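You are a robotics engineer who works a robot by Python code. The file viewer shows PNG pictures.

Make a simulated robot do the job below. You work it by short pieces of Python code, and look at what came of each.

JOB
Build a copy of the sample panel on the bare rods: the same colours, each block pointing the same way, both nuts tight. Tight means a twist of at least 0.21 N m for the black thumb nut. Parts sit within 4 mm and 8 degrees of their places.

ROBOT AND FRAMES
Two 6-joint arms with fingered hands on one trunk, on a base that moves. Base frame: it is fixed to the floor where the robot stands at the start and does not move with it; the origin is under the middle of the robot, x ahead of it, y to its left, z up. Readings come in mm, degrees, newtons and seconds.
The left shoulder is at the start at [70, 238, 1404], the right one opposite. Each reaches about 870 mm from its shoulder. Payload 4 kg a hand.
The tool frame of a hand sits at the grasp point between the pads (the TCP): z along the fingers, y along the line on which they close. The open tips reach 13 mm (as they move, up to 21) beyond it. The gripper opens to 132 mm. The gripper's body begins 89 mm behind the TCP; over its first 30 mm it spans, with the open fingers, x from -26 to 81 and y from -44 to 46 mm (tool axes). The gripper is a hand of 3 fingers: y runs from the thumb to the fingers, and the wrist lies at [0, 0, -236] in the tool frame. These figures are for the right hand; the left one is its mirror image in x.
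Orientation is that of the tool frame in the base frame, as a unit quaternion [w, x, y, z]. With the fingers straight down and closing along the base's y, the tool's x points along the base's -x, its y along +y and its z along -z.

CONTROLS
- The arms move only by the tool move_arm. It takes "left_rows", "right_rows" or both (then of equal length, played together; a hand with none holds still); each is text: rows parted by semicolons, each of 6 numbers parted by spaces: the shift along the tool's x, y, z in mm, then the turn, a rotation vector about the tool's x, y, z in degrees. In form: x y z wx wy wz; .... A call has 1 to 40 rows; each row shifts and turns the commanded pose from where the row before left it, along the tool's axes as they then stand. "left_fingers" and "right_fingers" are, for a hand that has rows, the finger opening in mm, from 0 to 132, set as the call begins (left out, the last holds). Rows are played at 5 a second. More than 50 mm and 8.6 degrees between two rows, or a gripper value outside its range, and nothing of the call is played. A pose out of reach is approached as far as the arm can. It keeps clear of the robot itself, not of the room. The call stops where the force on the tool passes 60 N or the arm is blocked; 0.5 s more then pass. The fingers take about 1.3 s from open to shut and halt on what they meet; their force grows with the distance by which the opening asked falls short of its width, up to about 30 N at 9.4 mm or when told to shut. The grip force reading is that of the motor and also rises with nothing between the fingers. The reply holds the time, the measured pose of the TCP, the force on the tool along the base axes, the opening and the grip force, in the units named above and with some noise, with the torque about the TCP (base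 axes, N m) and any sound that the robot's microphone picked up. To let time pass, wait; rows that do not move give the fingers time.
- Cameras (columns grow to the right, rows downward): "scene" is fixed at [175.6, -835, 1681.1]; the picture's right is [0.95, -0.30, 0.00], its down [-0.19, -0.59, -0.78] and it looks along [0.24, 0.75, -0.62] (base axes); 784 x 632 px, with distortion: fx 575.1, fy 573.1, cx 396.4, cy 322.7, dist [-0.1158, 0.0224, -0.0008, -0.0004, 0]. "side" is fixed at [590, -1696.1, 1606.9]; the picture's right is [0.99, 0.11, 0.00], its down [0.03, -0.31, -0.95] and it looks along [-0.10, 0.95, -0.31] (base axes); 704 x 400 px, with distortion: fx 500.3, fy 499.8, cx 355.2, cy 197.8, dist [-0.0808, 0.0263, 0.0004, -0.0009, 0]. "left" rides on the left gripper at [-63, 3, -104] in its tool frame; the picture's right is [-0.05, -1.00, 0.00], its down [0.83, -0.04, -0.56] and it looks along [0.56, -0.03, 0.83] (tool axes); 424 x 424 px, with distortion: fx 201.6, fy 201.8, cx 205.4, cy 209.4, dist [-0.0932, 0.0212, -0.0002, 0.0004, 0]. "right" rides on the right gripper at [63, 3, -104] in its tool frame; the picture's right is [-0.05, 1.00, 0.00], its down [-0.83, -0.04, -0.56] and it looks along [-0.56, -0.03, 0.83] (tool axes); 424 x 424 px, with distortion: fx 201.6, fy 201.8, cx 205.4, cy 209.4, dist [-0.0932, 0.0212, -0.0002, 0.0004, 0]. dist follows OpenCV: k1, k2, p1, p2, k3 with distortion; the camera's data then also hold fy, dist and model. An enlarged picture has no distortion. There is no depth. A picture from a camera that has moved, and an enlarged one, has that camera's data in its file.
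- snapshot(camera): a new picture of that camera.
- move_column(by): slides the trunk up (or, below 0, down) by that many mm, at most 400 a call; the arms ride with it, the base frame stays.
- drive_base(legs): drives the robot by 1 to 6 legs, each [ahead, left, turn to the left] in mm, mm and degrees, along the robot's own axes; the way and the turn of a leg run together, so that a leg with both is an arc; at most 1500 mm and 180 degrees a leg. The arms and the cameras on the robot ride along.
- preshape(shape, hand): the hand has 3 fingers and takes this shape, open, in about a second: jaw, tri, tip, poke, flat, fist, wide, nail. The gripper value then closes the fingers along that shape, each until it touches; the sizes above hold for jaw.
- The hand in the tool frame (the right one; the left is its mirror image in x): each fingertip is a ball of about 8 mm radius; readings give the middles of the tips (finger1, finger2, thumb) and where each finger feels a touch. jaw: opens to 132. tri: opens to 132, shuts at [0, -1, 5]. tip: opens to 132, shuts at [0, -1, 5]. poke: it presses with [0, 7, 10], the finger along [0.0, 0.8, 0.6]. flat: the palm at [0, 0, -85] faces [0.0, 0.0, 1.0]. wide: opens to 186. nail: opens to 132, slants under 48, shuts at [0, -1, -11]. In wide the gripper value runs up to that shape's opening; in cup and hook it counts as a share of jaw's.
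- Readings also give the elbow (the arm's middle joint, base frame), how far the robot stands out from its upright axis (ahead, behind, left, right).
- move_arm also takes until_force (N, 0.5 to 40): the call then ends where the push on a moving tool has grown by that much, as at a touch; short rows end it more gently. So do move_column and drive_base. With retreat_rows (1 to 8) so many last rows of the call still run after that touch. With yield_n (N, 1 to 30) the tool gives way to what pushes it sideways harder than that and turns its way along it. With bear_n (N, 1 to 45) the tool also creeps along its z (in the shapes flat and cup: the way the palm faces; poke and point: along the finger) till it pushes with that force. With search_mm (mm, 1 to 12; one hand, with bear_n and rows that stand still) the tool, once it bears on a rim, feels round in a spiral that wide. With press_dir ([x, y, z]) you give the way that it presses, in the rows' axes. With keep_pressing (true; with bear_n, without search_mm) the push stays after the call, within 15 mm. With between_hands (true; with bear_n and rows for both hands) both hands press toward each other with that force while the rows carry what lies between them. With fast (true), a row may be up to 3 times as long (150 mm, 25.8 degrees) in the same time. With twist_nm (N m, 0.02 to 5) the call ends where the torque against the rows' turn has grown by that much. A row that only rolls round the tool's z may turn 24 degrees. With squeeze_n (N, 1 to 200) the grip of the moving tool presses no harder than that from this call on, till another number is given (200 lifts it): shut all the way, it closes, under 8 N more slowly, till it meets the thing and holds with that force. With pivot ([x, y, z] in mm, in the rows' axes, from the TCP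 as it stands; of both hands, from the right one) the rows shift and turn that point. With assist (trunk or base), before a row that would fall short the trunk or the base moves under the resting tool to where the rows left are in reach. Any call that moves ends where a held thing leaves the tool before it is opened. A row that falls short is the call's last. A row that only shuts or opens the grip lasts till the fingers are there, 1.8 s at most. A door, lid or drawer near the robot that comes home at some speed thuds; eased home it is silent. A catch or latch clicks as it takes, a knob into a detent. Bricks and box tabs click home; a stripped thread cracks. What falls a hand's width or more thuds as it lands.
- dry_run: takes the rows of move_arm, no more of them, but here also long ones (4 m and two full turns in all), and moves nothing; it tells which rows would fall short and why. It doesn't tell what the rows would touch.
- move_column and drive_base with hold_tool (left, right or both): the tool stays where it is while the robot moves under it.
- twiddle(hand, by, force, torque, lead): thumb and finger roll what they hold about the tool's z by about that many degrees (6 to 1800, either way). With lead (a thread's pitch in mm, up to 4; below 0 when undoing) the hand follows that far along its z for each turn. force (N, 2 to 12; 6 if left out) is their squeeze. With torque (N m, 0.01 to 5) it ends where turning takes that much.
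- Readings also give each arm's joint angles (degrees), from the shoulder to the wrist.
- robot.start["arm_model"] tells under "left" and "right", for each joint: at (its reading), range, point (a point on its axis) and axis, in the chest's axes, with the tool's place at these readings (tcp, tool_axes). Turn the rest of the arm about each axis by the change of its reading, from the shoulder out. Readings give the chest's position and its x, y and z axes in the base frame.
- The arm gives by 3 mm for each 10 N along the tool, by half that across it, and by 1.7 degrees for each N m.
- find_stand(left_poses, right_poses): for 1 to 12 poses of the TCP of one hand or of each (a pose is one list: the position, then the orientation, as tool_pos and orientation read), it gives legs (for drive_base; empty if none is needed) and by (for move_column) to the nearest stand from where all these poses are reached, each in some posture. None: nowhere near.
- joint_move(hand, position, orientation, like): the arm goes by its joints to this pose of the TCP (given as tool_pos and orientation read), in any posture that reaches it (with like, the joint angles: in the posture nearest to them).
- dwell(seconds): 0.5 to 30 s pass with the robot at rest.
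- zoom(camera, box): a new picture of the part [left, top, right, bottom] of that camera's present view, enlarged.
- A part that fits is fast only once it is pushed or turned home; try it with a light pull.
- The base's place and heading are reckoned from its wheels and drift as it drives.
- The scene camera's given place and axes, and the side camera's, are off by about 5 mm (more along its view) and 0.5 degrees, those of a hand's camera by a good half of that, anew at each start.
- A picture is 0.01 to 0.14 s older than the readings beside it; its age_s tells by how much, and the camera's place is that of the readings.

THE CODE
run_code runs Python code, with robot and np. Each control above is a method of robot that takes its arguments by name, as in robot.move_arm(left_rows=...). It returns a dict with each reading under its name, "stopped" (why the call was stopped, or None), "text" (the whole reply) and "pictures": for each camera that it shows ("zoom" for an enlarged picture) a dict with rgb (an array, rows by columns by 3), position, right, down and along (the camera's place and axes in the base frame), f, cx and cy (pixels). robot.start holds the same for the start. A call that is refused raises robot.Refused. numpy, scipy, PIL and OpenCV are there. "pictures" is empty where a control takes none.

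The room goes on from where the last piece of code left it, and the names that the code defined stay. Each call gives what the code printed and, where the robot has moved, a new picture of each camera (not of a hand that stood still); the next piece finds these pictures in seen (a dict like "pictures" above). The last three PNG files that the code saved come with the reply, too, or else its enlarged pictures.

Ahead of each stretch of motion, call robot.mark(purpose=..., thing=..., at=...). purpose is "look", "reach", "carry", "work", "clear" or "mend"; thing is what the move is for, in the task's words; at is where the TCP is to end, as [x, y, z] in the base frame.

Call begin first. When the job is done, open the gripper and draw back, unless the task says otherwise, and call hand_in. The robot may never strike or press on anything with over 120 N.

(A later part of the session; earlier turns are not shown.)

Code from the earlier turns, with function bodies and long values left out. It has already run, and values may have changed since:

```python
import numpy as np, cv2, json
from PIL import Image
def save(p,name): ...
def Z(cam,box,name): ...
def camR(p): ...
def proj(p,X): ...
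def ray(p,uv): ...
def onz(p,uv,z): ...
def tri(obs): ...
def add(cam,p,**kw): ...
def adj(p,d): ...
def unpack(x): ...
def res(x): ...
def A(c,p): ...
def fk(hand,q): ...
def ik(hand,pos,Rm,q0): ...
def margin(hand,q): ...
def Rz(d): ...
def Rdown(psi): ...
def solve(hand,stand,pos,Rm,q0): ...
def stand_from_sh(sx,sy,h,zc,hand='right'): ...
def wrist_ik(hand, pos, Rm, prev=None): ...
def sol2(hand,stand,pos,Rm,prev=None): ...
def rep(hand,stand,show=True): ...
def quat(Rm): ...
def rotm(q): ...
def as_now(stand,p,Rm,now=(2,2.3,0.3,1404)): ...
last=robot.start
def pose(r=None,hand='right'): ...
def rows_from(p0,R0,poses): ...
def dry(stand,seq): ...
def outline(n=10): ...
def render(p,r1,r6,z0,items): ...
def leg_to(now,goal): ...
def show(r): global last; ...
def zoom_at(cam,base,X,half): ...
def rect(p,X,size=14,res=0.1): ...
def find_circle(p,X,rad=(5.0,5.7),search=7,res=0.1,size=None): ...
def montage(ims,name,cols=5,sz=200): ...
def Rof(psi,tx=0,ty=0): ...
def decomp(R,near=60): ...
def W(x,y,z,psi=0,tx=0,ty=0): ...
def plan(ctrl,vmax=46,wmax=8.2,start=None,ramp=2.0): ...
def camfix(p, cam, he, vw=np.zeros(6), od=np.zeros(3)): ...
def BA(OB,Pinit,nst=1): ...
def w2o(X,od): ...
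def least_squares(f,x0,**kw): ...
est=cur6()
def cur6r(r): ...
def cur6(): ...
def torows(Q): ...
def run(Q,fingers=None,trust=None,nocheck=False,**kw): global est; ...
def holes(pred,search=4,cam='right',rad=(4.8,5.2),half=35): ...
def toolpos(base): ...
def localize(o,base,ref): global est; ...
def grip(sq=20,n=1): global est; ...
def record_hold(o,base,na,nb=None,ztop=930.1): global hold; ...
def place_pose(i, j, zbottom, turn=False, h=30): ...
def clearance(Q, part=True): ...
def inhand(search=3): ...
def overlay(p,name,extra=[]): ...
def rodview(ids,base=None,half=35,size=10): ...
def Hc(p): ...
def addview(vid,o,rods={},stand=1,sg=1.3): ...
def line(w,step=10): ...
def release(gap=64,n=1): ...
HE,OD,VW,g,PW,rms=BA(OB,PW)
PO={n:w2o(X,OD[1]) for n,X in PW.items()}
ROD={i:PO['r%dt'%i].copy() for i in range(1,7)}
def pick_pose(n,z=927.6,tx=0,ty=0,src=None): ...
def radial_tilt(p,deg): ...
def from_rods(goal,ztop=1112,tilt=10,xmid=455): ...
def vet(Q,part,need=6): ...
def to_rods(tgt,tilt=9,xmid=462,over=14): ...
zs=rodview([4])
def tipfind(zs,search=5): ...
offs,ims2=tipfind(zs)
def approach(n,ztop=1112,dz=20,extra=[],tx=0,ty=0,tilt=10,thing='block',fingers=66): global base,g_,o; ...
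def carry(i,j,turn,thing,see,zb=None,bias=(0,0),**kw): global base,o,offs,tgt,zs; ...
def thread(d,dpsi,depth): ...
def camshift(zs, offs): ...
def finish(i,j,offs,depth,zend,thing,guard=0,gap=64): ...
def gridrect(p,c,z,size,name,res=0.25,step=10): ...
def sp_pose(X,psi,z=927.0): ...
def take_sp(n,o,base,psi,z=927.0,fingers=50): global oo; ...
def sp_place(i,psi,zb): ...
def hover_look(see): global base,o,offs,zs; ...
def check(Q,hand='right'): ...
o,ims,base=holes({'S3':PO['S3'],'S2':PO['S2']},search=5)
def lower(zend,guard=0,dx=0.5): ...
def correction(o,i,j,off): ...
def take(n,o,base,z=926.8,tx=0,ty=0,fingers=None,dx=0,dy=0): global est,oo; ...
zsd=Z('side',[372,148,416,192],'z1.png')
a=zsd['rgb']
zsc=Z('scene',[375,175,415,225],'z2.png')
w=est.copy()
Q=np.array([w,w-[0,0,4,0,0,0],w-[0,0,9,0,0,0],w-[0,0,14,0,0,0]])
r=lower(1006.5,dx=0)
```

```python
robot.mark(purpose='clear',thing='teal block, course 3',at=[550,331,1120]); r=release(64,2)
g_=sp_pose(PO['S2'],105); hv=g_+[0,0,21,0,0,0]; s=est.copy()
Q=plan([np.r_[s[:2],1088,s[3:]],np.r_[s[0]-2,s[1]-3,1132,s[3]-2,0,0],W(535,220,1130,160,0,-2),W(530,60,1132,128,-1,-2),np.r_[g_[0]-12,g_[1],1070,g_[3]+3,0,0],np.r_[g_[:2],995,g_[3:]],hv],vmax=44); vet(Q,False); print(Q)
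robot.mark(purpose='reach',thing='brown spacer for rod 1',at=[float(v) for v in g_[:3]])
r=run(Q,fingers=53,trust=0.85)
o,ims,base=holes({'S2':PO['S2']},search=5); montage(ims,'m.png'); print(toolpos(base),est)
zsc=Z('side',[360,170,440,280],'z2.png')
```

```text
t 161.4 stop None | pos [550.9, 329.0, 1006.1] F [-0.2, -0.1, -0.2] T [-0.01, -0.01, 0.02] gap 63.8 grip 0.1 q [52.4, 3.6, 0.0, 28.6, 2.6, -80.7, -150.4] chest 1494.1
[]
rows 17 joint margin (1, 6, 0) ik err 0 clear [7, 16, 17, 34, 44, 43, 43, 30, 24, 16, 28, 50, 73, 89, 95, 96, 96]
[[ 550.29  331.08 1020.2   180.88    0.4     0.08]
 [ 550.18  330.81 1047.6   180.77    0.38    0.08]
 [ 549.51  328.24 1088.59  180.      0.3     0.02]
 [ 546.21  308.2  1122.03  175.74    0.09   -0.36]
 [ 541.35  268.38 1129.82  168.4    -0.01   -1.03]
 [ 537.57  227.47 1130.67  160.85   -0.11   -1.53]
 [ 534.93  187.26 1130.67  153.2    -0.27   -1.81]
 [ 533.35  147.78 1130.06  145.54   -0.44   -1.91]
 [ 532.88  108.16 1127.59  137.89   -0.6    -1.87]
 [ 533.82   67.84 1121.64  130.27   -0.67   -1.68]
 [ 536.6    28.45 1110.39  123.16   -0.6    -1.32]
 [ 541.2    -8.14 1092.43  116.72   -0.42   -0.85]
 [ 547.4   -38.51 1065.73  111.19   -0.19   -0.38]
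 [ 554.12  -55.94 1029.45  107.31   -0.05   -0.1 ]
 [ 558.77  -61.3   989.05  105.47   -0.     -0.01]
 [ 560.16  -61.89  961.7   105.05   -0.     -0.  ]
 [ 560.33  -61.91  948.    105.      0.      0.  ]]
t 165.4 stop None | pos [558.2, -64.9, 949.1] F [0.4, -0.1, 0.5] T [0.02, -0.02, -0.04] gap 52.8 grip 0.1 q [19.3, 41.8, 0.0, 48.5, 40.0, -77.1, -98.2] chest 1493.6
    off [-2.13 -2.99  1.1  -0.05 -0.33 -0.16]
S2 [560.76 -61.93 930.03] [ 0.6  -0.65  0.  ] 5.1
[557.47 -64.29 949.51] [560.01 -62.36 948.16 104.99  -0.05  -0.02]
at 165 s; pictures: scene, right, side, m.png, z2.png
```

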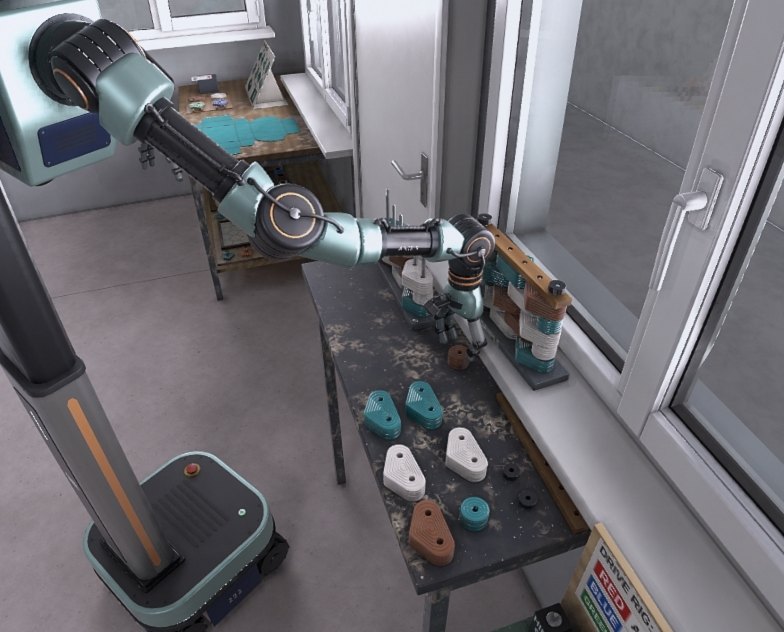

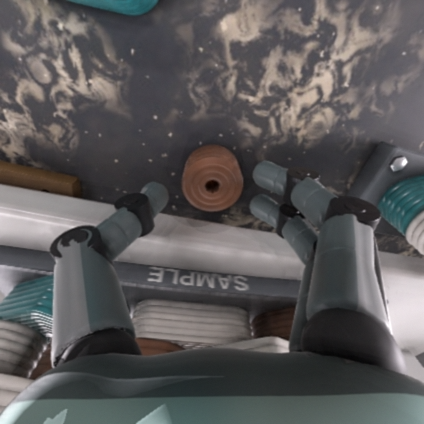

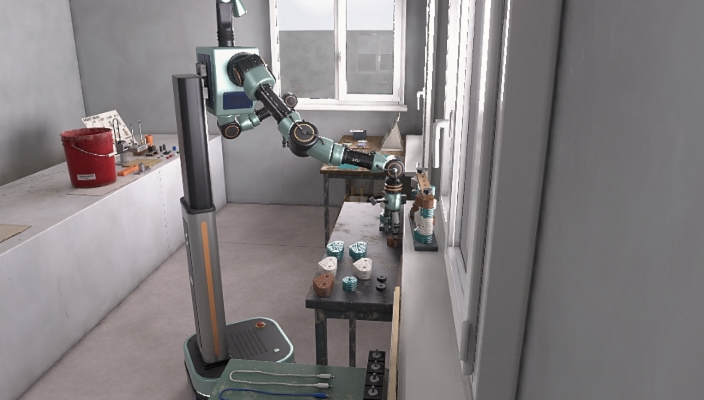

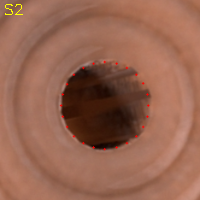

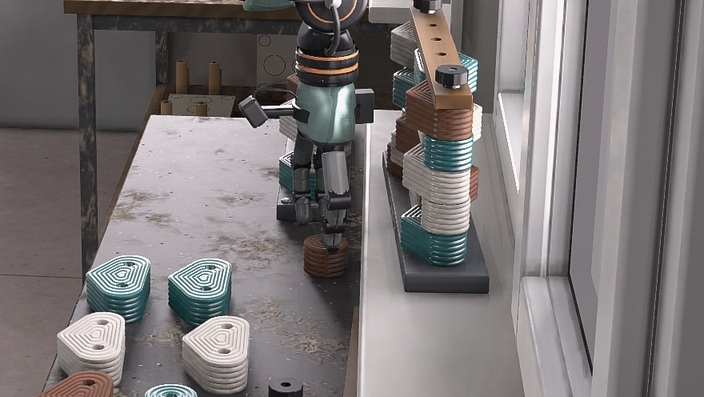

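```python
est[:3]=[557.9,-64.4,949.4]
take_sp('S2',o,base,105)
tgt=sp_place(1,140,1103); s=est.copy(); print(tgt)
Q=plan([np.r_[s[0]-3,s[1],1000,s[3:]],W(535,-45,1128,112,0,-2),W(528,110,1145,124,0,-4),tgt+[-4,-40,16,-2,0,0],tgt+[0,0,12,0,0,0],tgt],vmax=42); vet(Q,True)
robot.mark(purpose='carry',thing='brown spacer, course 4, rod 1',at=[542,353,1036])
r=run(Q,trust=0.95)
hover_look([2,3])
```

```text
shift [  3.46   1.73 -22.4    0.01   0.05   0.02]
t 167.5 stop None | pos [561.0, -61.6, 926.4] F [0.6, 0.2, 0.0] T [-0.01, 0.01, 0.0] gap 50.6 grip 0.1 q [24.2, 39.0, 0.0, 38.9, 36.7, -72.6, -102.1] chest 1493.6
    off [-0.36  1.07 -0.6  -0.05 -0.33 -0.16]
t 168.6 stop None | pos [561.0, -61.7, 926.3] F [-0.3, -0.5, 0.8] T [-0.01, 0.02, -0.01] gap 37.3 grip 14.6 q [24.2, 39.0, 0.0, 38.9, 36.7, -72.6, -102.1] chest 1493.6
    right_touch [[9.5, 22.4, 5.1], [-8.9, 21.1, 5.1], [-0.3, -20.7, 4.0]]
[[12.1, 27.1, 5.3], [-12.3, 26.4, 5.2], [0.0, -27.4, 3.2]]
S2 [561.01 -60.43 930.03] [0.25 1.5  0.  ] 5.1
hold {'a': array([ 0.79,  1.16, -3.33]), 'b': array([ 0.79,  1.16, -3.33]), 'up': array([-0., -0., -1.])}
[ 543.48  352.87 1129.67  140.      0.      0.  ]
rows 16 joint margin (0, 6, 0) ik err 0 clear [96, 95, 91, 82, 73, 55, 34, 16, 17, 33, 37, 35, 35, 21, 17, 19]
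t 173.1 stop None | pos [544.6, 357.9, 1129.0] F [-0.2, -0.1, -1.5] T [-0.02, -0.01, 0.03] gap 36.9 grip 14.6 q [53.0, 1.3, 0.0, 49.8, 0.9, -102.4, -107.0] chest 1494.2
    right_touch [[9.1, 22.4, 4.6], [-8.9, 20.5, 5.0], [-0.7, -21.1, 3.5]]
    off [ 1.12  5.03 -0.67 -0.2   0.25 -0.26]
a [ 543.15  357.82 1132.16] [-0.1  0.3  0. ] 5.1
rod 2 [0.05 0.15] 1.7
rod 3 [ 0.1  -0.05] 1.65
[ 544.43  357.33 1128.7 ] [ 544.6   357.9  1129.    139.8     0.25   -0.26]
at 173 s; pictures: scene, right, side, rods.png, m.png
```

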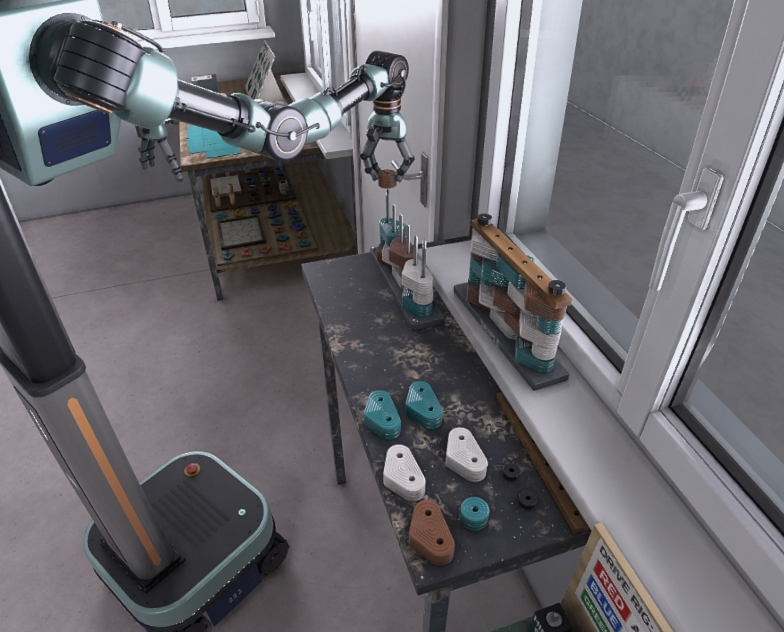

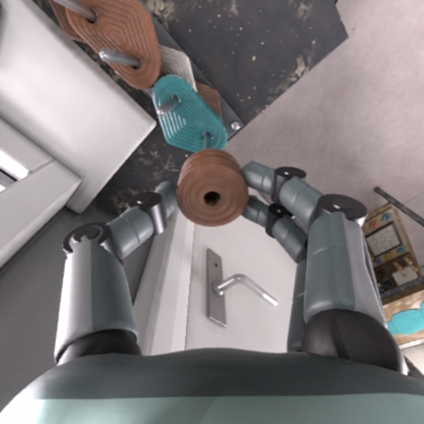

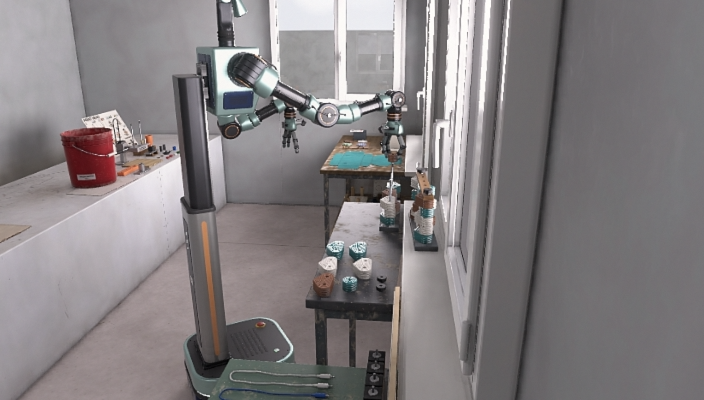

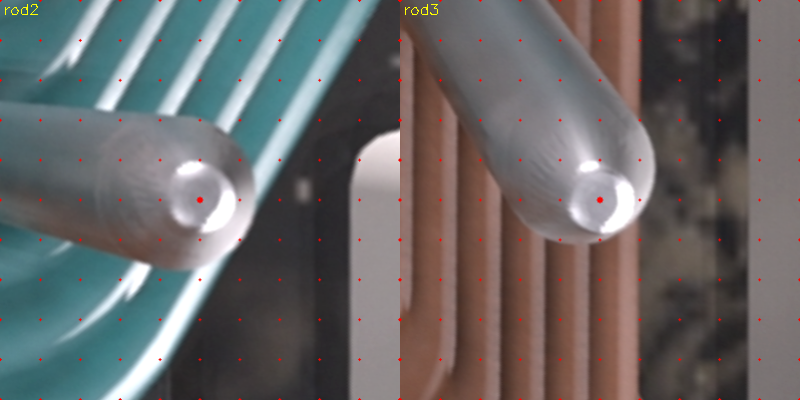

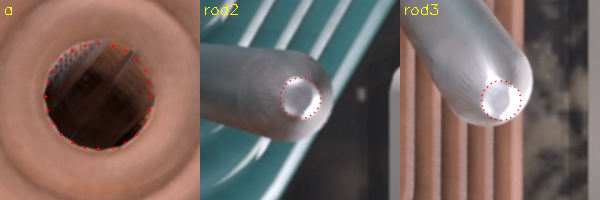

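```python
def sync():
    # the commanded orientation, read off dry runs (nothing moves)
    key='right fingertips at the last pose, as now bent (base frame)'
    f=lambda s: np.mean(robot.dry_run(right_rows=s)[key],0)
    ex=f('1500 0 0 0 0 0')-f('-1500 0 0 0 0 0'); ey=f('0 1500 0 0 0 0')-f('0 -1500 0 0 0 0')
    ex/=np.linalg.norm(ex); ey-=ex*(ex@ey); ey/=np.linalg.norm(ey); R=np.c_[ex,ey,np.cross(ex,ey)]
    pc=f('0 0 0 0 0 0')-R@np.mean(last['right_fingertips'],0)
    a=np.array(decomp(R,80)); print('commanded',pc,a,'est',est); est[3:]=a; return pc
sync()
finish(1,1,{2:(0.05,0.15),3:(0.1,-0.05)},32,1036,'brown spacer, course 4',gap=53)
sync()
```

```text
commanded [ 544.82  354.25 1129.49] [139.79   0.05  -0.26] est [ 544.6   357.9  1129.    139.8     0.25   -0.26]
frame offset [0.05 0.08 0.11]
correction [-1.03 -4.73] 0
t 174.9 stop None | pos [544.5, 349.5, 1096.5] F [-0.6, 1.6, -0.4] T [0.02, 0.01, -0.03] gap 36.2 grip 15.2 q [51.1, 1.9, 0.0, 47.6, 1.3, -98.2, -107.3] chest 1494.7
    right_touch [[9.4, 21.8, 5.4], [-9.2, 21.5, 4.4], [-0.4, -20.9, 3.8]]
    off [ 0.93 -3.67 -0.5   0.01  0.2  -0.01]
t 176.2 stop None | pos [542.8, 350.8, 1035.8] F [-1.3, 2.1, -0.2] T [-0.03, 0.01, 0.02] gap 36.2 grip 15.2 q [52.0, 1.7, 0.0, 34.9, 1.2, -86.5, -107.5] chest 1494.7
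    right_touch [[8.6, 21.9, 5.4], [-8.9, 21.4, 4.2], [0.2, -20.1, 4.0]]
    off [-1.13 -2.37 -0.2   0.01  0.2  -0.01]
t 177.6 stop None | pos [544.4, 349.7, 1035.3] F [0.4, -0.6, 0.4] T [0.01, 0.0, -0.01] gap 52.9 grip 0.1 q [51.8, 1.8, 0.0, 35.1, 1.2, -86.5, -107.5] chest 1494.7
[]
commanded [ 544.29  349.76 1036.13] [139.8    0.04  -0.25] est [ 543.93  353.17 1036.    139.79    0.05   -0.26]
at 178 s; pictures: scene, right, side
```

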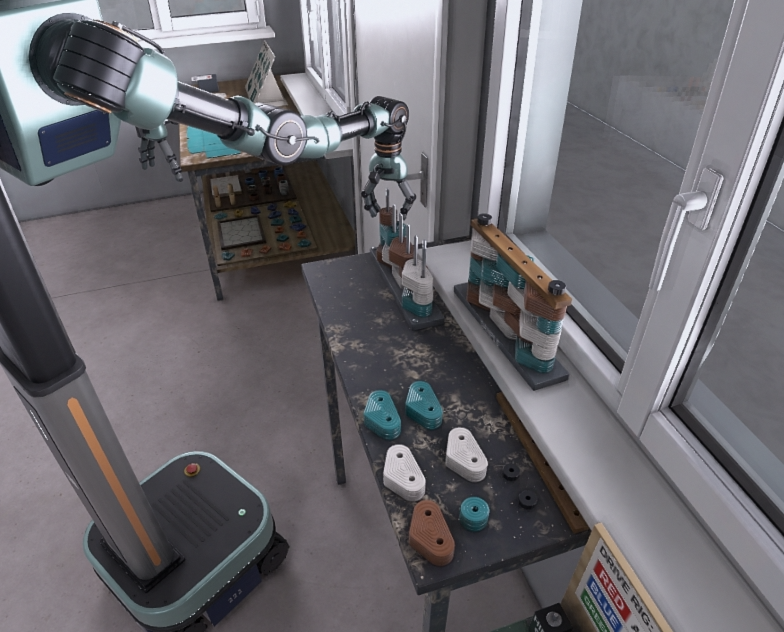

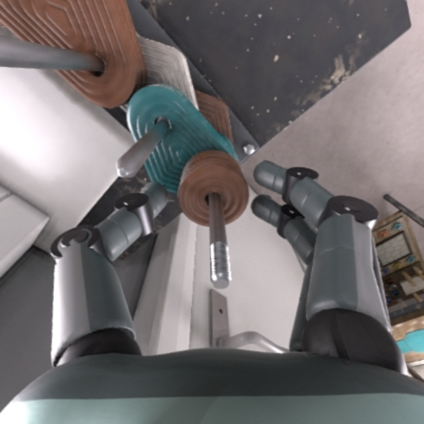

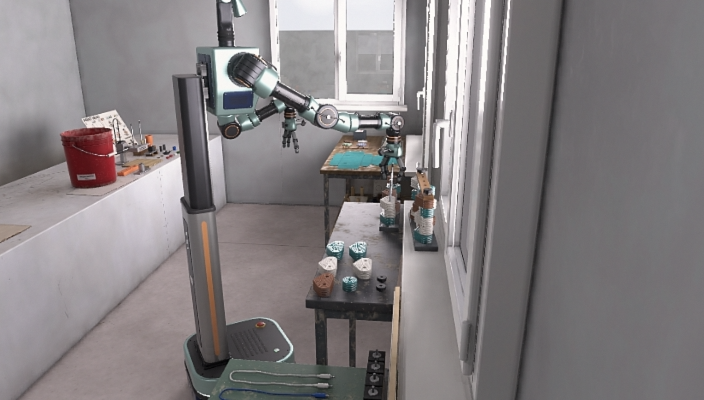

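```python
est[:3]=[544.3,349.8,1036]
T2={'A5':([366,-161,927],0),'A5hi':([366,-161,965],0),'A6':([364,-292,927],0),'A6hi':([364,-292,965],0),'B6':([471,-289,927],0),'A7':([366,-409,927],0),'A7hi':([366,-409,965],0),'S4':([445,-400,927],0),'S4hi':([445,-400,965],0),
'r23lo':([533,278,1035],0),'r45hi':([551,178,1115],180),'r6hi':([542,103,1130],0),'r12hi':([533,328,1129],0),'r12lo':([533,328,1065],0),'r56hi':([533,128,1129],0),'r1nut':([542,353,1092],0),'r6nut':([542,103,1113],0)}
for sx,sy,h in [(50,-30,25),(45,-40,22),(50,-20,28),(40,-30,25),(55,-30,30),(60,-40,28),(35,-45,20),(45,-10,26)]:
    st=stand_from_sh(sx,sy,h,1494); o_={}
    for n,(p,psi) in T2.items():
        sc_,q,e=sol2('right',st,p,Rdown(psi)); o_[n]=round(sc_)
        if n=='r12hi': j2=q[1].round(0)
    o2={n:[round(sol2('right',stand_from_sh(sx,sy,h,zc),p,Rdown(psi))[0]) for zc in (1420,1360,1300)] for n,(p,psi) in {'N2':([536,-400,915],0),'N2hi':([536,-400,945],0),'N1':([535,-344,915],0),'N1hi':([535,-344,945],0)}.items()}
    print((sx,sy,h),j2,o_,o2)
```

```text
(50, -30, 25) -12.0 {'A5': 42, 'A5hi': 37, 'A6': 30, 'A6hi': 2, 'B6': 46, 'A7': 38, 'A7hi': 21, 'S4': 22, 'S4hi': 40, 'r23lo': 15, 'r45hi': 6, 'r6hi': -1, 'r12hi': 11, 'r12lo': 12, 'r56hi': -1, 'r1nut': -4, 'r6nut': 2} {'N2': [-50, -5, 29], 'N2hi': [-26, 18, 25], 'N1': [16, 33, 28], 'N1hi': [32, 30, 11]}
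(45, -40, 22) -15.0 {'A5': 41, 'A5hi': 41, 'A6': 37, 'A6hi': 25, 'B6': 43, 'A7': 44, 'A7hi': 30, 'S4': 26, 'S4hi': 42, 'r23lo': 12, 'r45hi': 7, 'r6hi': 0, 'r12hi': 8, 'r12lo': 4, 'r56hi': 0, 'r1nut': -25, 'r6nut': 2} {'N2': [-47, -1, 27], 'N2hi': [-22, 22, 23], 'N1': [19, 31, 24], 'N1hi': [33, 27, 6]}
(50, -20, 28) -8.0 {'A5': 37, 'A5hi': 29, 'A6': 24, 'A6hi': -22, 'B6': 49, 'A7': 35, 'A7hi': 15, 'S4': 5, 'S4hi': 35, 'r23lo': 19, 'r45hi': 5, 'r6hi': 0, 'r12hi': 14, 'r12lo': 15, 'r56hi': -1, 'r1nut': 7, 'r6nut': 2} {'N2': [-62, -17, 22], 'N2hi': [-38, 2, 27], 'N1': [1, 35, 31], 'N1hi': [27, 33, 30]}
(40, -30, 25) -11.0 {'A5': 44, 'A5hi': 39, 'A6': 33, 'A6hi': -1, 'B6': 46, 'A7': 42, 'A7hi': 27, 'S4': 5, 'S4hi': 35, 'r23lo': 16, 'r45hi': 7, 'r6hi': 1, 'r12hi': 12, 'r12lo': 8, 'r56hi': 0, 'r1nut': -19, 'r6nut': 3} {'N2': [-65, -20, 18], 'N2hi': [-41, -2, 25], 'N1': [-4, 33, 26], 'N1hi': [24, 29, 24]}
(55, -30, 30) -7.0 {'A5': 34, 'A5hi': 26, 'A6': 18, 'A6hi': -42, 'B6': 50, 'A7': -59, 'A7hi': 0, 'S4': 26, 'S4hi': 42, 'r23lo': 20, 'r45hi': 5, 'r6hi': 0, 'r12hi': 15, 'r12lo': 16, 'r56hi': -1, 'r1nut': 3, 'r6nut': 2} {'N2': [-43, 3, 32], 'N2hi': [-19, 25, 31], 'N1': [23, 37, 37], 'N1hi': [36, 36, 41]}
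(60, -40, 28) -10.0 {'A5': 37, 'A5hi': 31, 'A6': 21, 'A6hi': -32, 'B6': 49, 'A7': 26, 'A7hi': -7, 'S4': 35, 'S4hi': 47, 'r23lo': 17, 'r45hi': 5, 'r6hi': -1, 'r12hi': 13, 'r12lo': 13, 'r56hi': -2, 'r1nut': -1, 'r6nut': 1} {'N2': [-24, 25, 32], 'N2hi': [0, 34, 31], 'N1': [33, 36, 36], 'N1hi': [38, 35, 38]}
(35, -45, 20) -17.0 {'A5': 38, 'A5hi': 36, 'A6': 43, 'A6hi': 35, 'B6': 42, 'A7': 50, 'A7hi': 39, 'S4': 20, 'S4hi': 39, 'r23lo': 11, 'r45hi': 9, 'r6hi': 1, 'r12hi': 6, 'r12lo': -19, 'r56hi': 1, 'r1nut': -48, 'r6nut': 4} {'N2': [-56, -11, 26], 'N2hi': [-32, 7, 23], 'N1': [3, 30, 22], 'N1hi': [28, 26, 19]}
(45, -10, 26) -9.0 {'A5': 40, 'A5hi': 33, 'A6': 30, 'A6hi': -1, 'B6': 45, 'A7': 43, 'A7hi': 27, 'S4': -14, 'S4hi': 27, 'r23lo': 18, 'r45hi': 5, 'r6hi': 0, 'r12hi': 14, 'r12lo': 14, 'r56hi': -1, 'r1nut': 13, 'r6nut': 2} {'N2': [-81, -36, -3], 'N2hi': [-57, -18, 14], 'N1': [-17, 29, 28], 'N1hi': [7, 31, 4]}
at 178 s; pictures: none, as the robot has not moved
```

```python
cp=last['chest position']; ca=last['chest axes']; NOW=(cp[0],cp[1],np.degrees(np.arctan2(ca[0][1],ca[0][0])),cp[2]); print(NOW,last['robot x, y, heading'])
def dry(stand,seq):
    ps=[]
    for p,Rm in seq:
        a=as_now(stand,p,Rm,NOW); ps.append((np.array(a[:3]),rotm(a[3:])))
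    return robot.dry_run(right_rows=rows_from(est[:3],Rof(*est[3:]),ps))
for cand in [(48,-32,23),(46,-30,25)]:
    st2=stand_from_sh(*cand,1494); print(cand,st2)
    for n,(p,psi) in T2.items():
        r=dry(st2,[([480,60,1030],Rdown(60)),(p,Rdown(psi))]); t_=r['text']
        if not t_.startswith('every'): print('  ',n,t_[:260].replace('\n',' | '))
```

```text
(-143.1, 198.4, np.float64(33.67099753849523), 1494.7) [-147.9, 198.7, 34.0]
(48, -32, 23) (np.float64(-106.73735505999761), np.float64(159.78529909520236), 23, 1494)
   r6hi right hand would fall short: row 2 (row 2: joint 5 at its end (1 is at the shoulder); short by 12.0 mm and 5.0 degrees; no clear posture reaches the last pose from here; it does with the base 0.0 mm ahead and 100.0 to the left; it does with the tool turned by 
   r56hi right hand would fall short: row 2 (row 2: joint 5 at its end (1 is at the shoulder); short by 13.0 mm and 6.0 degrees; no clear posture reaches the last pose from here; it does with the base 0.0 mm ahead and 100.0 to the left; it does with the tool turned by 
   r1nut right hand would fall short: row 2 (row 2: the arm is stretched; short by 10.0 mm and 2.0 degrees; the last pose is in reach with the trunk moved by -50.0 mm; with assist the robot looks for a place from which the rows are in reach) | right fingertips at the las
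(46, -30, 25) (np.float64(-115.33630365751964), np.float64(156.26821286018884), 25, 1494)
   A6hi right hand would fall short: row 2 (row 2: the arm can't take that pose from this posture; short by 29.0 mm and 5.0 degrees; no clear posture reaches the last pose from here; it does with the base 0.0 mm ahead and 100.0 to the left; it does with the tool turne
   A7hi right hand would fall short: row 2 (row 2: the arm can't take that pose from this posture; short by 100.0 mm and 12.0 degrees; another posture of the arm reaches the last pose; with assist the robot looks for a place from which the rows are in reach) | right fin
   r56hi right hand would fall short: row 2 (row 2: joint 5 at its end (1 is at the shoulder); short by 7.0 mm and 3.0 degrees; no clear posture reaches the last pose from here; it does with the base 0.0 mm ahead and 100.0 to the left; it does with the tool turned by [
   r1nut right hand would fall short: row 2 (row 2: the arm is stretched; short by 11.0 mm and 2.0 degrees; the last pose is in reach with the trunk moved by -50.0 mm; with assist the robot looks for a place from which the rows are in reach) | right fingertips at the las
at 178 s; pictures: scene, side
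```

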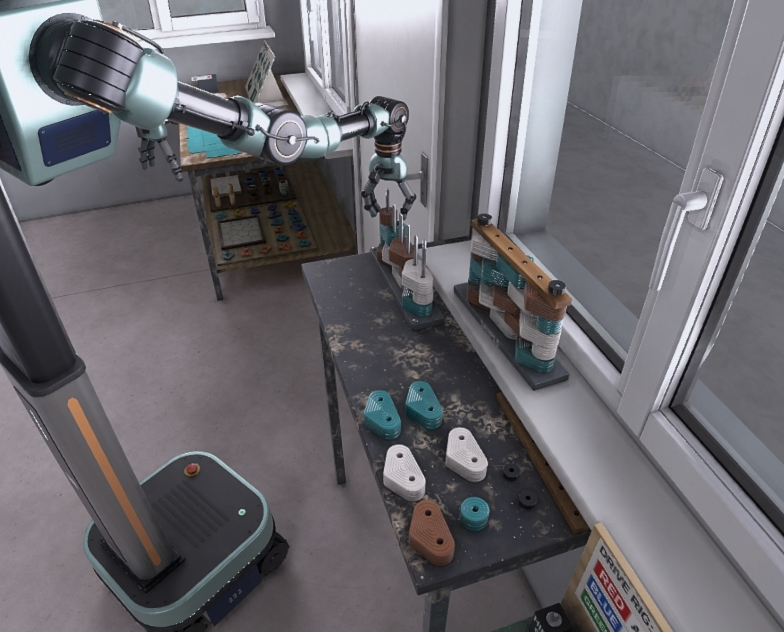

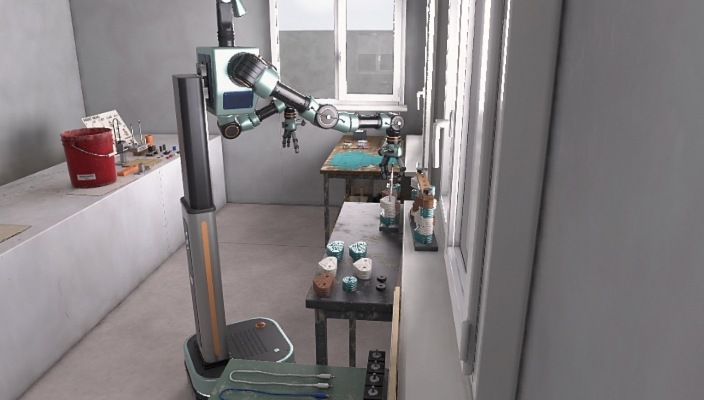

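```python
st2=stand_from_sh(44,-32,22.5,1494)
a=as_now(st2,[366,-161,972],Rof(0,0,-6),NOW); pre=np.r_[a[:3],decomp(rotm(a[3:]),60)]; print(pre)
Q=plan(from_rods(pre,1122,8),vmax=44); vet(Q,False)
robot.mark(purpose='reach',thing='teal block for course 4',at=[366,-161,925])
r=run(Q,fingers=63,trust=0.85)
b0=np.array(last['robot x, y, heading']); dlt=np.array(st2[:3])-np.array(NOW[:3]); 
off_=Rz(st2[2]-NOW[2])[:2,:2]@(b0[:2]-np.array(NOW[:2])); goal=[st2[0]+off_[0],st2[1]+off_[1],b0[2]+dlt[2]]
lg=leg_to(b0,goal); print(goal,lg)
r=show(robot.drive_base(legs=[lg])); print(r['robot x, y, heading'],r['chest position'])
est=cur6r(r); pc=sync()
o,ims,base=holes({k:PO[k] for k in ['A5a','A5b','B5a','A6b']},search=9); montage(ims,'m.png'); print(toolpos(base))
```

```text
[385.37 -25.59 972.7   11.17   1.16  -5.89]
rows 19 joint margin (0, 6, 0) ik err 0 clear [20, 20, 17, 26, 33, 45, 55, 61, 63, 69, 69, 74, 72, 80, 95, 112, 127, 137, 140]
t 182.5 stop None | pos [383.9, -25.2, 973.6] F [-0.2, 0.4, -0.5] T [0.01, -0.03, 0.03] gap 62.6 grip 0.2 q [-31.8, 61.9, 0.0, 106.0, 50.7, -62.1, 39.6] chest 1493.7
    off [-1.47  0.39  0.9   0.04  0.04  0.3 ]
[np.float64(-113.70877665608724), np.float64(162.3525748605145), np.float64(22.82900246150477)] [12.796595925089656, -48.31485886166835, -11.170997538495229]
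t 184.3 stop None | pos [366.5, -158.2, 974.2] F [0.0, 0.3, 0.6] T [0.01, 0.05, 0.02] gap 62.6 grip 0.1 q [-32.3, 62.5, 0.0, 106.2, 50.9, -61.4, 40.1] chest 1493.4
[-112.4, 162.6, 22.7] [-110.2, 160.2, 1493.4]
commanded [ 366.35 -157.07  973.93] [ 0.27  0.14 -5.99] est [ 366.5  -158.2   974.2     0.32    0.26   -5.92]
A5a [ 374.19 -135.42  930.05] [-1.1  0.2  0. ] 5.1
A5b [ 374.3  -185.62  930.05] [-0.9 -0.   0. ] 5.15
B5a [ 452.66 -135.45  930.01] [-0.6  0.3  0. ] 5.15
A6b [ 371.95 -316.81  930.05] [-0.8   0.15  0.  ] 4.9
[ 366.39 -157.16  973.84]
at 184 s; pictures: scene, right, left, side, m.png
```

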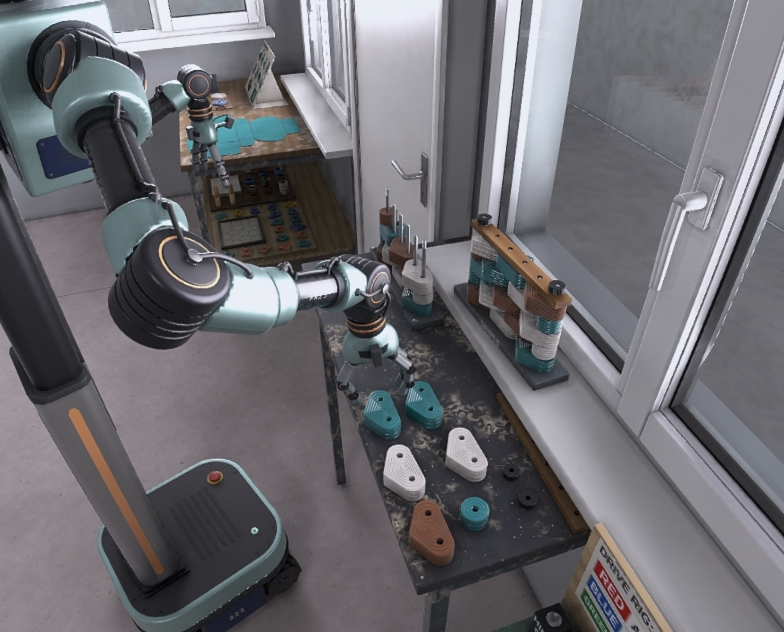

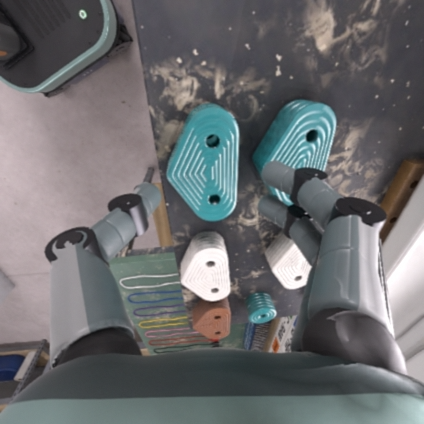

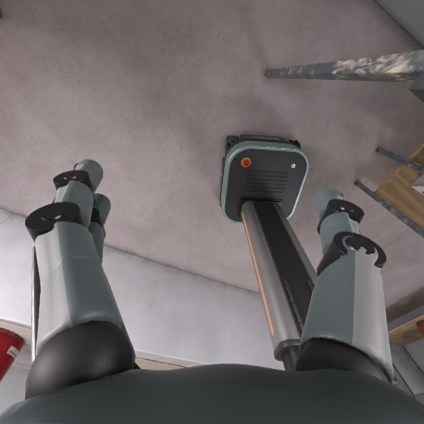

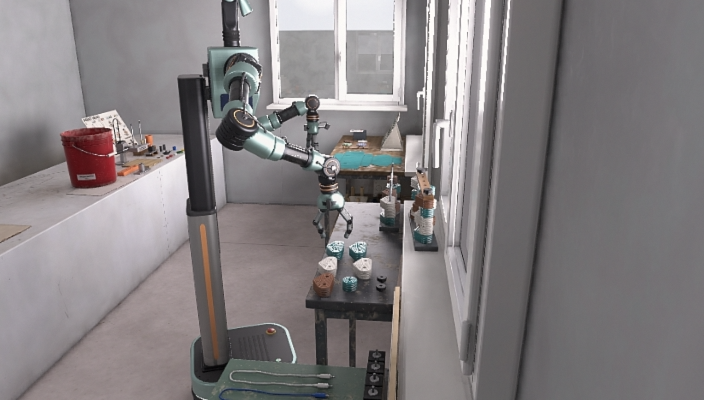

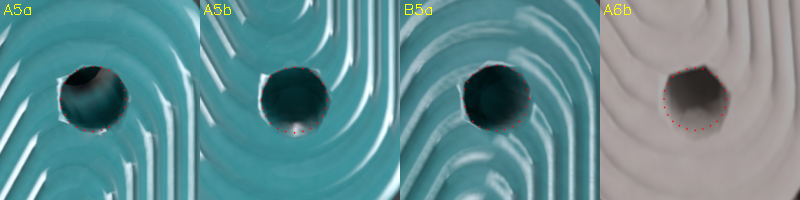

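```python
est[:3]=[366.4,-157.3,973.9]
def take(n,o,base,z=926.8,tx=0,ty=0,fingers=None,dx=0,dy=0):
    global est,oo
    gp=pick_pose(n,z,tx,ty,src={k:v[0] for k,v in o.items()}); w=gp.copy(); w[:2]=est[:2]+gp[:2]-toolpos(base)[:2]+[dx,dy]; print('shift',w-est)
    m=w.copy(); m[2]=est[2]-4
    r=run(plan([m,w],vmax=8,ramp=1),until_force=6,trust=0.95,fingers=fingers); assert not r['stopped']
    r=grip(); assert 47<r['right_finger_gap']<57
    oo,ims,b2=holes({k:o[k][0] for k in [n+'a',n+'b']},search=5); record_hold(oo,b2,n+'a',n+'b')
    cam=np.array([63,3,-104.]); k=1+0.6*(50/np.linalg.norm(hold['a']-hold['b'])-1)
    for e in 'ab': hold[e]=cam+(hold[e]-cam)*k
    print(hold)
def carry(i,j,turn,thing,see,zb=None,bias=(0,0),ctrl=None,vmax=38,**kw):
    global o,zs,base,offs,tgt
    zb=zb or max(ROD[i][2],ROD[j][2])+6.5
    tgt=place_pose(i,j,zb,turn); tgt[:2]+=bias; print(tgt)
    Q=plan(ctrl(tgt) if ctrl else to_rods(tgt,**kw),vmax=vmax,ramp=3); vet(Q,True)
    robot.mark(purpose='carry',thing=thing,at=[float(tgt[0]),float(tgt[1]),1040])
    r=run(Q,trust=1)
    hover_look(see)
take('A5',o,base,z=924.3,ty=-6,dx=0.3)
carry(2,3,False,'teal block, course 4, rods 2-3',[1,5,6],zb=1088,over=22,xmid=440)
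```

```text
shift [ -1.34  -3.38 -49.63  -0.14  -0.14  -0.01]
t 186.8 stop None | pos [364.3, -160.4, 924.8] F [-0.5, -0.2, 0.5] T [0.01, 0.0, 0.01] gap 62.6 grip 0.1 q [-26.6, 49.6, 0.0, 97.7, 43.9, -63.2, 30.1] chest 1494.8
    off [-0.76  0.28  0.53  0.19  0.18  0.  ]
t 187.9 stop None | pos [364.6, -160.2, 924.7] F [-0.3, -0.1, -1.1] T [0.03, 0.06, -0.02] gap 52.9 grip 20.0 q [-26.5, 49.5, 0.0, 97.7, 43.9, -63.3, 30.1] chest 1494.8
    right_touch [[12.1, 30.3, 5.2], [-11.7, 29.9, 4.2], [-0.9, -27.1, 4.2]]
[[12.1, 35.1, 4.8], [-12.3, 35.0, 5.3], [0.6, -33.3, 3.8]]
A5a [ 373.59 -136.07  930.05] [-0.6  -0.65  0.  ] 5.15
A5b [ 374.   -187.32  930.05] [-0.3 -1.7  0. ] 5.15
hold {'a': array([23.65, 10.49, -2.76]), 'b': array([-27.6 ,  10.67,  -2.59]), 'up': array([-0.  ,  0.1 , -0.99])}
{'a': array([24.23, 10.38, -4.25]), 'b': array([-26.27,  10.56,  -4.08]), 'up': array([-0.  ,  0.1 , -0.99])}
[ 532.05  279.03 1112.8    -0.22   -0.19   -5.76]
rows 18 joint margin (1, 6, 0) ik err 0 clear [231, 226, 213, 189, 164, 141, 124, 98, 70, 50, 44, 48, 43, 37, 30, 26, 23, 19]
t 192.7 stop None | pos [533.5, 280.0, 1114.3] F [-0.7, -0.1, -0.8] T [0.01, -0.01, -0.01] gap 52.7 grip 20.5 q [43.7, -12.3, 0.0, 62.4, -12.2, -101.4, 28.3] chest 1494.6
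    right_touch [[11.1, 30.2, 4.8], [-12.5, 30.3, 3.6], [-0.6, -28.1, 3.6]]
    off [ 1.45  0.97  1.5  -0.03  0.02 -0.07]
a [ 543.25  305.18 1119.7 ] [-0.35 -0.1   0.  ] 5.0
b [ 543.39  254.93 1119.88] [-0.15  0.15  0.  ] 5.0
rod 1 [-0.02  0.62] 3.3
rod 5 [-0.15 -1.47] 1.75
rod 6 [-0.25 -2.75] 3.0
[ 533.51  281.46 1114.31] [ 532.05  279.03 1112.8    -0.22   -0.19   -5.76]
at 193 s; pictures: scene, right, side, rods.png, m.png
```

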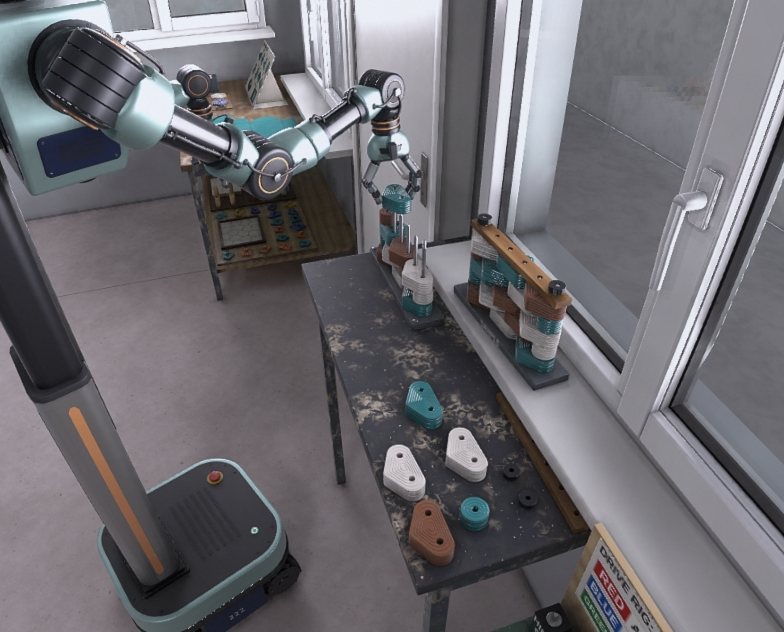

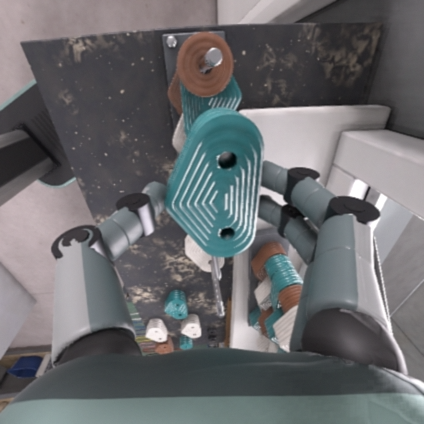

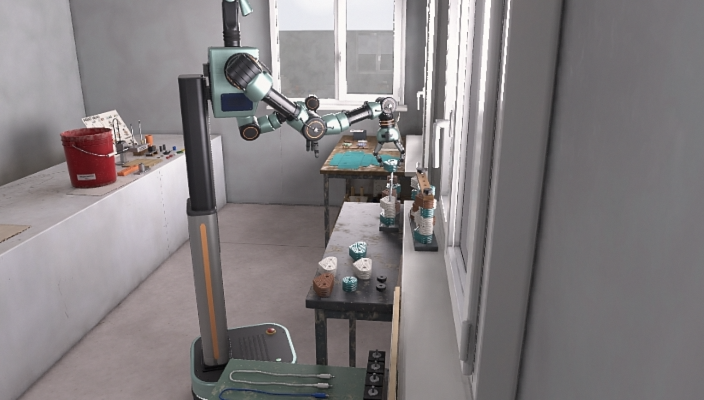

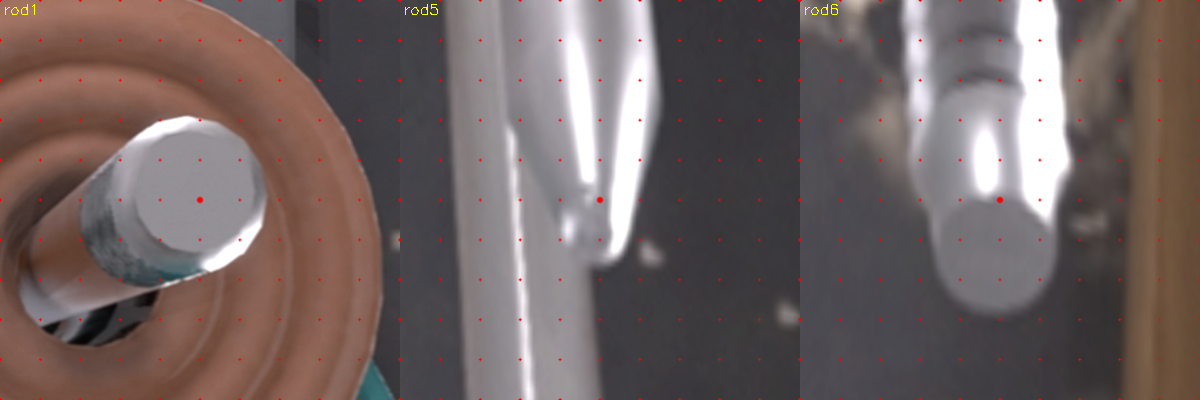

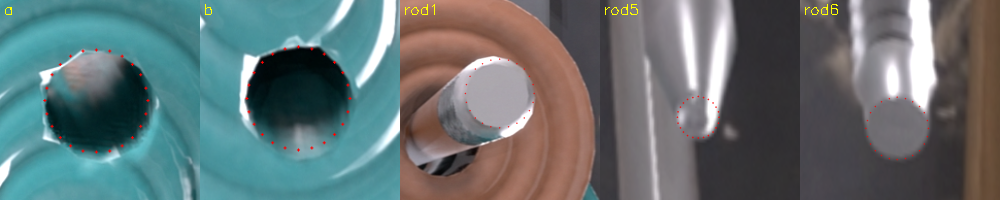

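```python
def finish(i,j,offs,depth,zend,thing,guard=0,gap=64,gain=0.8):
    off=camshift(zs,offs); d,dp=correction(o,i,j,off); assert np.linalg.norm(d)<6 and abs(dp)<3
    r=thread(d*gain,dp,depth); assert not r['stopped']
    r=lower(zend,guard,dx=0) or r
    assert max(abs(np.array(r['right_ft_force'][:2])))<7
    robot.mark(purpose='clear',thing=thing,at=[float(est[0]),float(est[1]),1115]); r=release(gap,2)
finish(2,3,{1:(-0.2,0.3),5:(-0.2,-1.4),6:(-0.25,-2.75)},22,1032.5,'teal block, course 4')
def Sc(p,cam='scene'):
    q=camfix(p,cam,HE[cam]); od=OD[1]; c0=np.array([450,150,0]); Ro=Rz(od[2]).T
    q['position']=Ro@(q['position']-[od[0],od[1],0]-c0)+c0
    for k in('right','down','along'): q[k]=Ro@q[k]
    return q
zq=Sc(Z('scene',[375,410,495,530],'z1.png')); ims=[]
for n,X in dict(A6a=PO['A6b']+[1,50,0],A6b=PO['A6b'],B6a=PO['B6a'],B6b=PO['B6b'],S4=PO['S4']).items():
    Y,uv,rr,v=find_circle(zq,X,search=5); print(n,Y,Y-X); ims.append((n,v))
    if n=='A6a': PO[n]=Y
montage(ims,'m.png')
```

```text
frame offset [-0.36  0.12  1.08]
correction [-1.57 -2.17] -0.15
t 194.2 stop None | pos [532.1, 278.3, 1090.7] F [0.0, 0.1, -1.9] T [0.0, 0.01, -0.01] gap 52.7 grip 20.3 q [42.2, -12.0, 0.0, 61.0, -12.1, -98.5, 28.5] chest 1494.6
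    right_touch [[12.1, 29.7, 4.9], [-11.9, 29.8, 4.5], [-1.2, -27.6, 4.1]]
    off [ 1.31  1.01 -0.1   0.12  0.02 -0.07]
t 195.6 stop None | pos [532.5, 277.6, 1033.8] F [0.5, 0.3, -0.7] T [0.0, -0.03, 0.03] gap 52.7 grip 20.0 q [41.2, -11.1, 0.0, 52.3, -11.4, -88.9, 29.8] chest 1494.6
    right_touch [[12.6, 30.1, 4.8], [-12.0, 30.8, 4.5], [-0.8, -27.7, 3.8]]
    off [ 1.71  0.31  1.3   0.12  0.02 -0.07]
t 196.8 stop None | pos [530.0, 279.2, 1033.1] F [0.7, 0.5, -0.2] T [0.01, -0.01, 0.05] gap 62.9 grip 0.1 q [41.2, -11.2, 0.0, 52.2, -11.4, -88.8, 29.9] chest 1494.6
[]
A6a [ 368.95 -267.71  930.05] [-4.8  -0.75  0.  ]
A6b [ 372.65 -317.41  930.05] [-0.1  -0.45  0.  ]
B6a [ 479.49 -264.45  930.05] [ 0.4 -0.8  0. ]
B6b [ 481.31 -314.3   930.06] [ 0.15 -0.7   0.  ]
S4 [ 444.81 -399.89  930.05] [ 0.3 -0.1  0. ]
at 197 s; pictures: scene, right, side, z1.png, m.png
```

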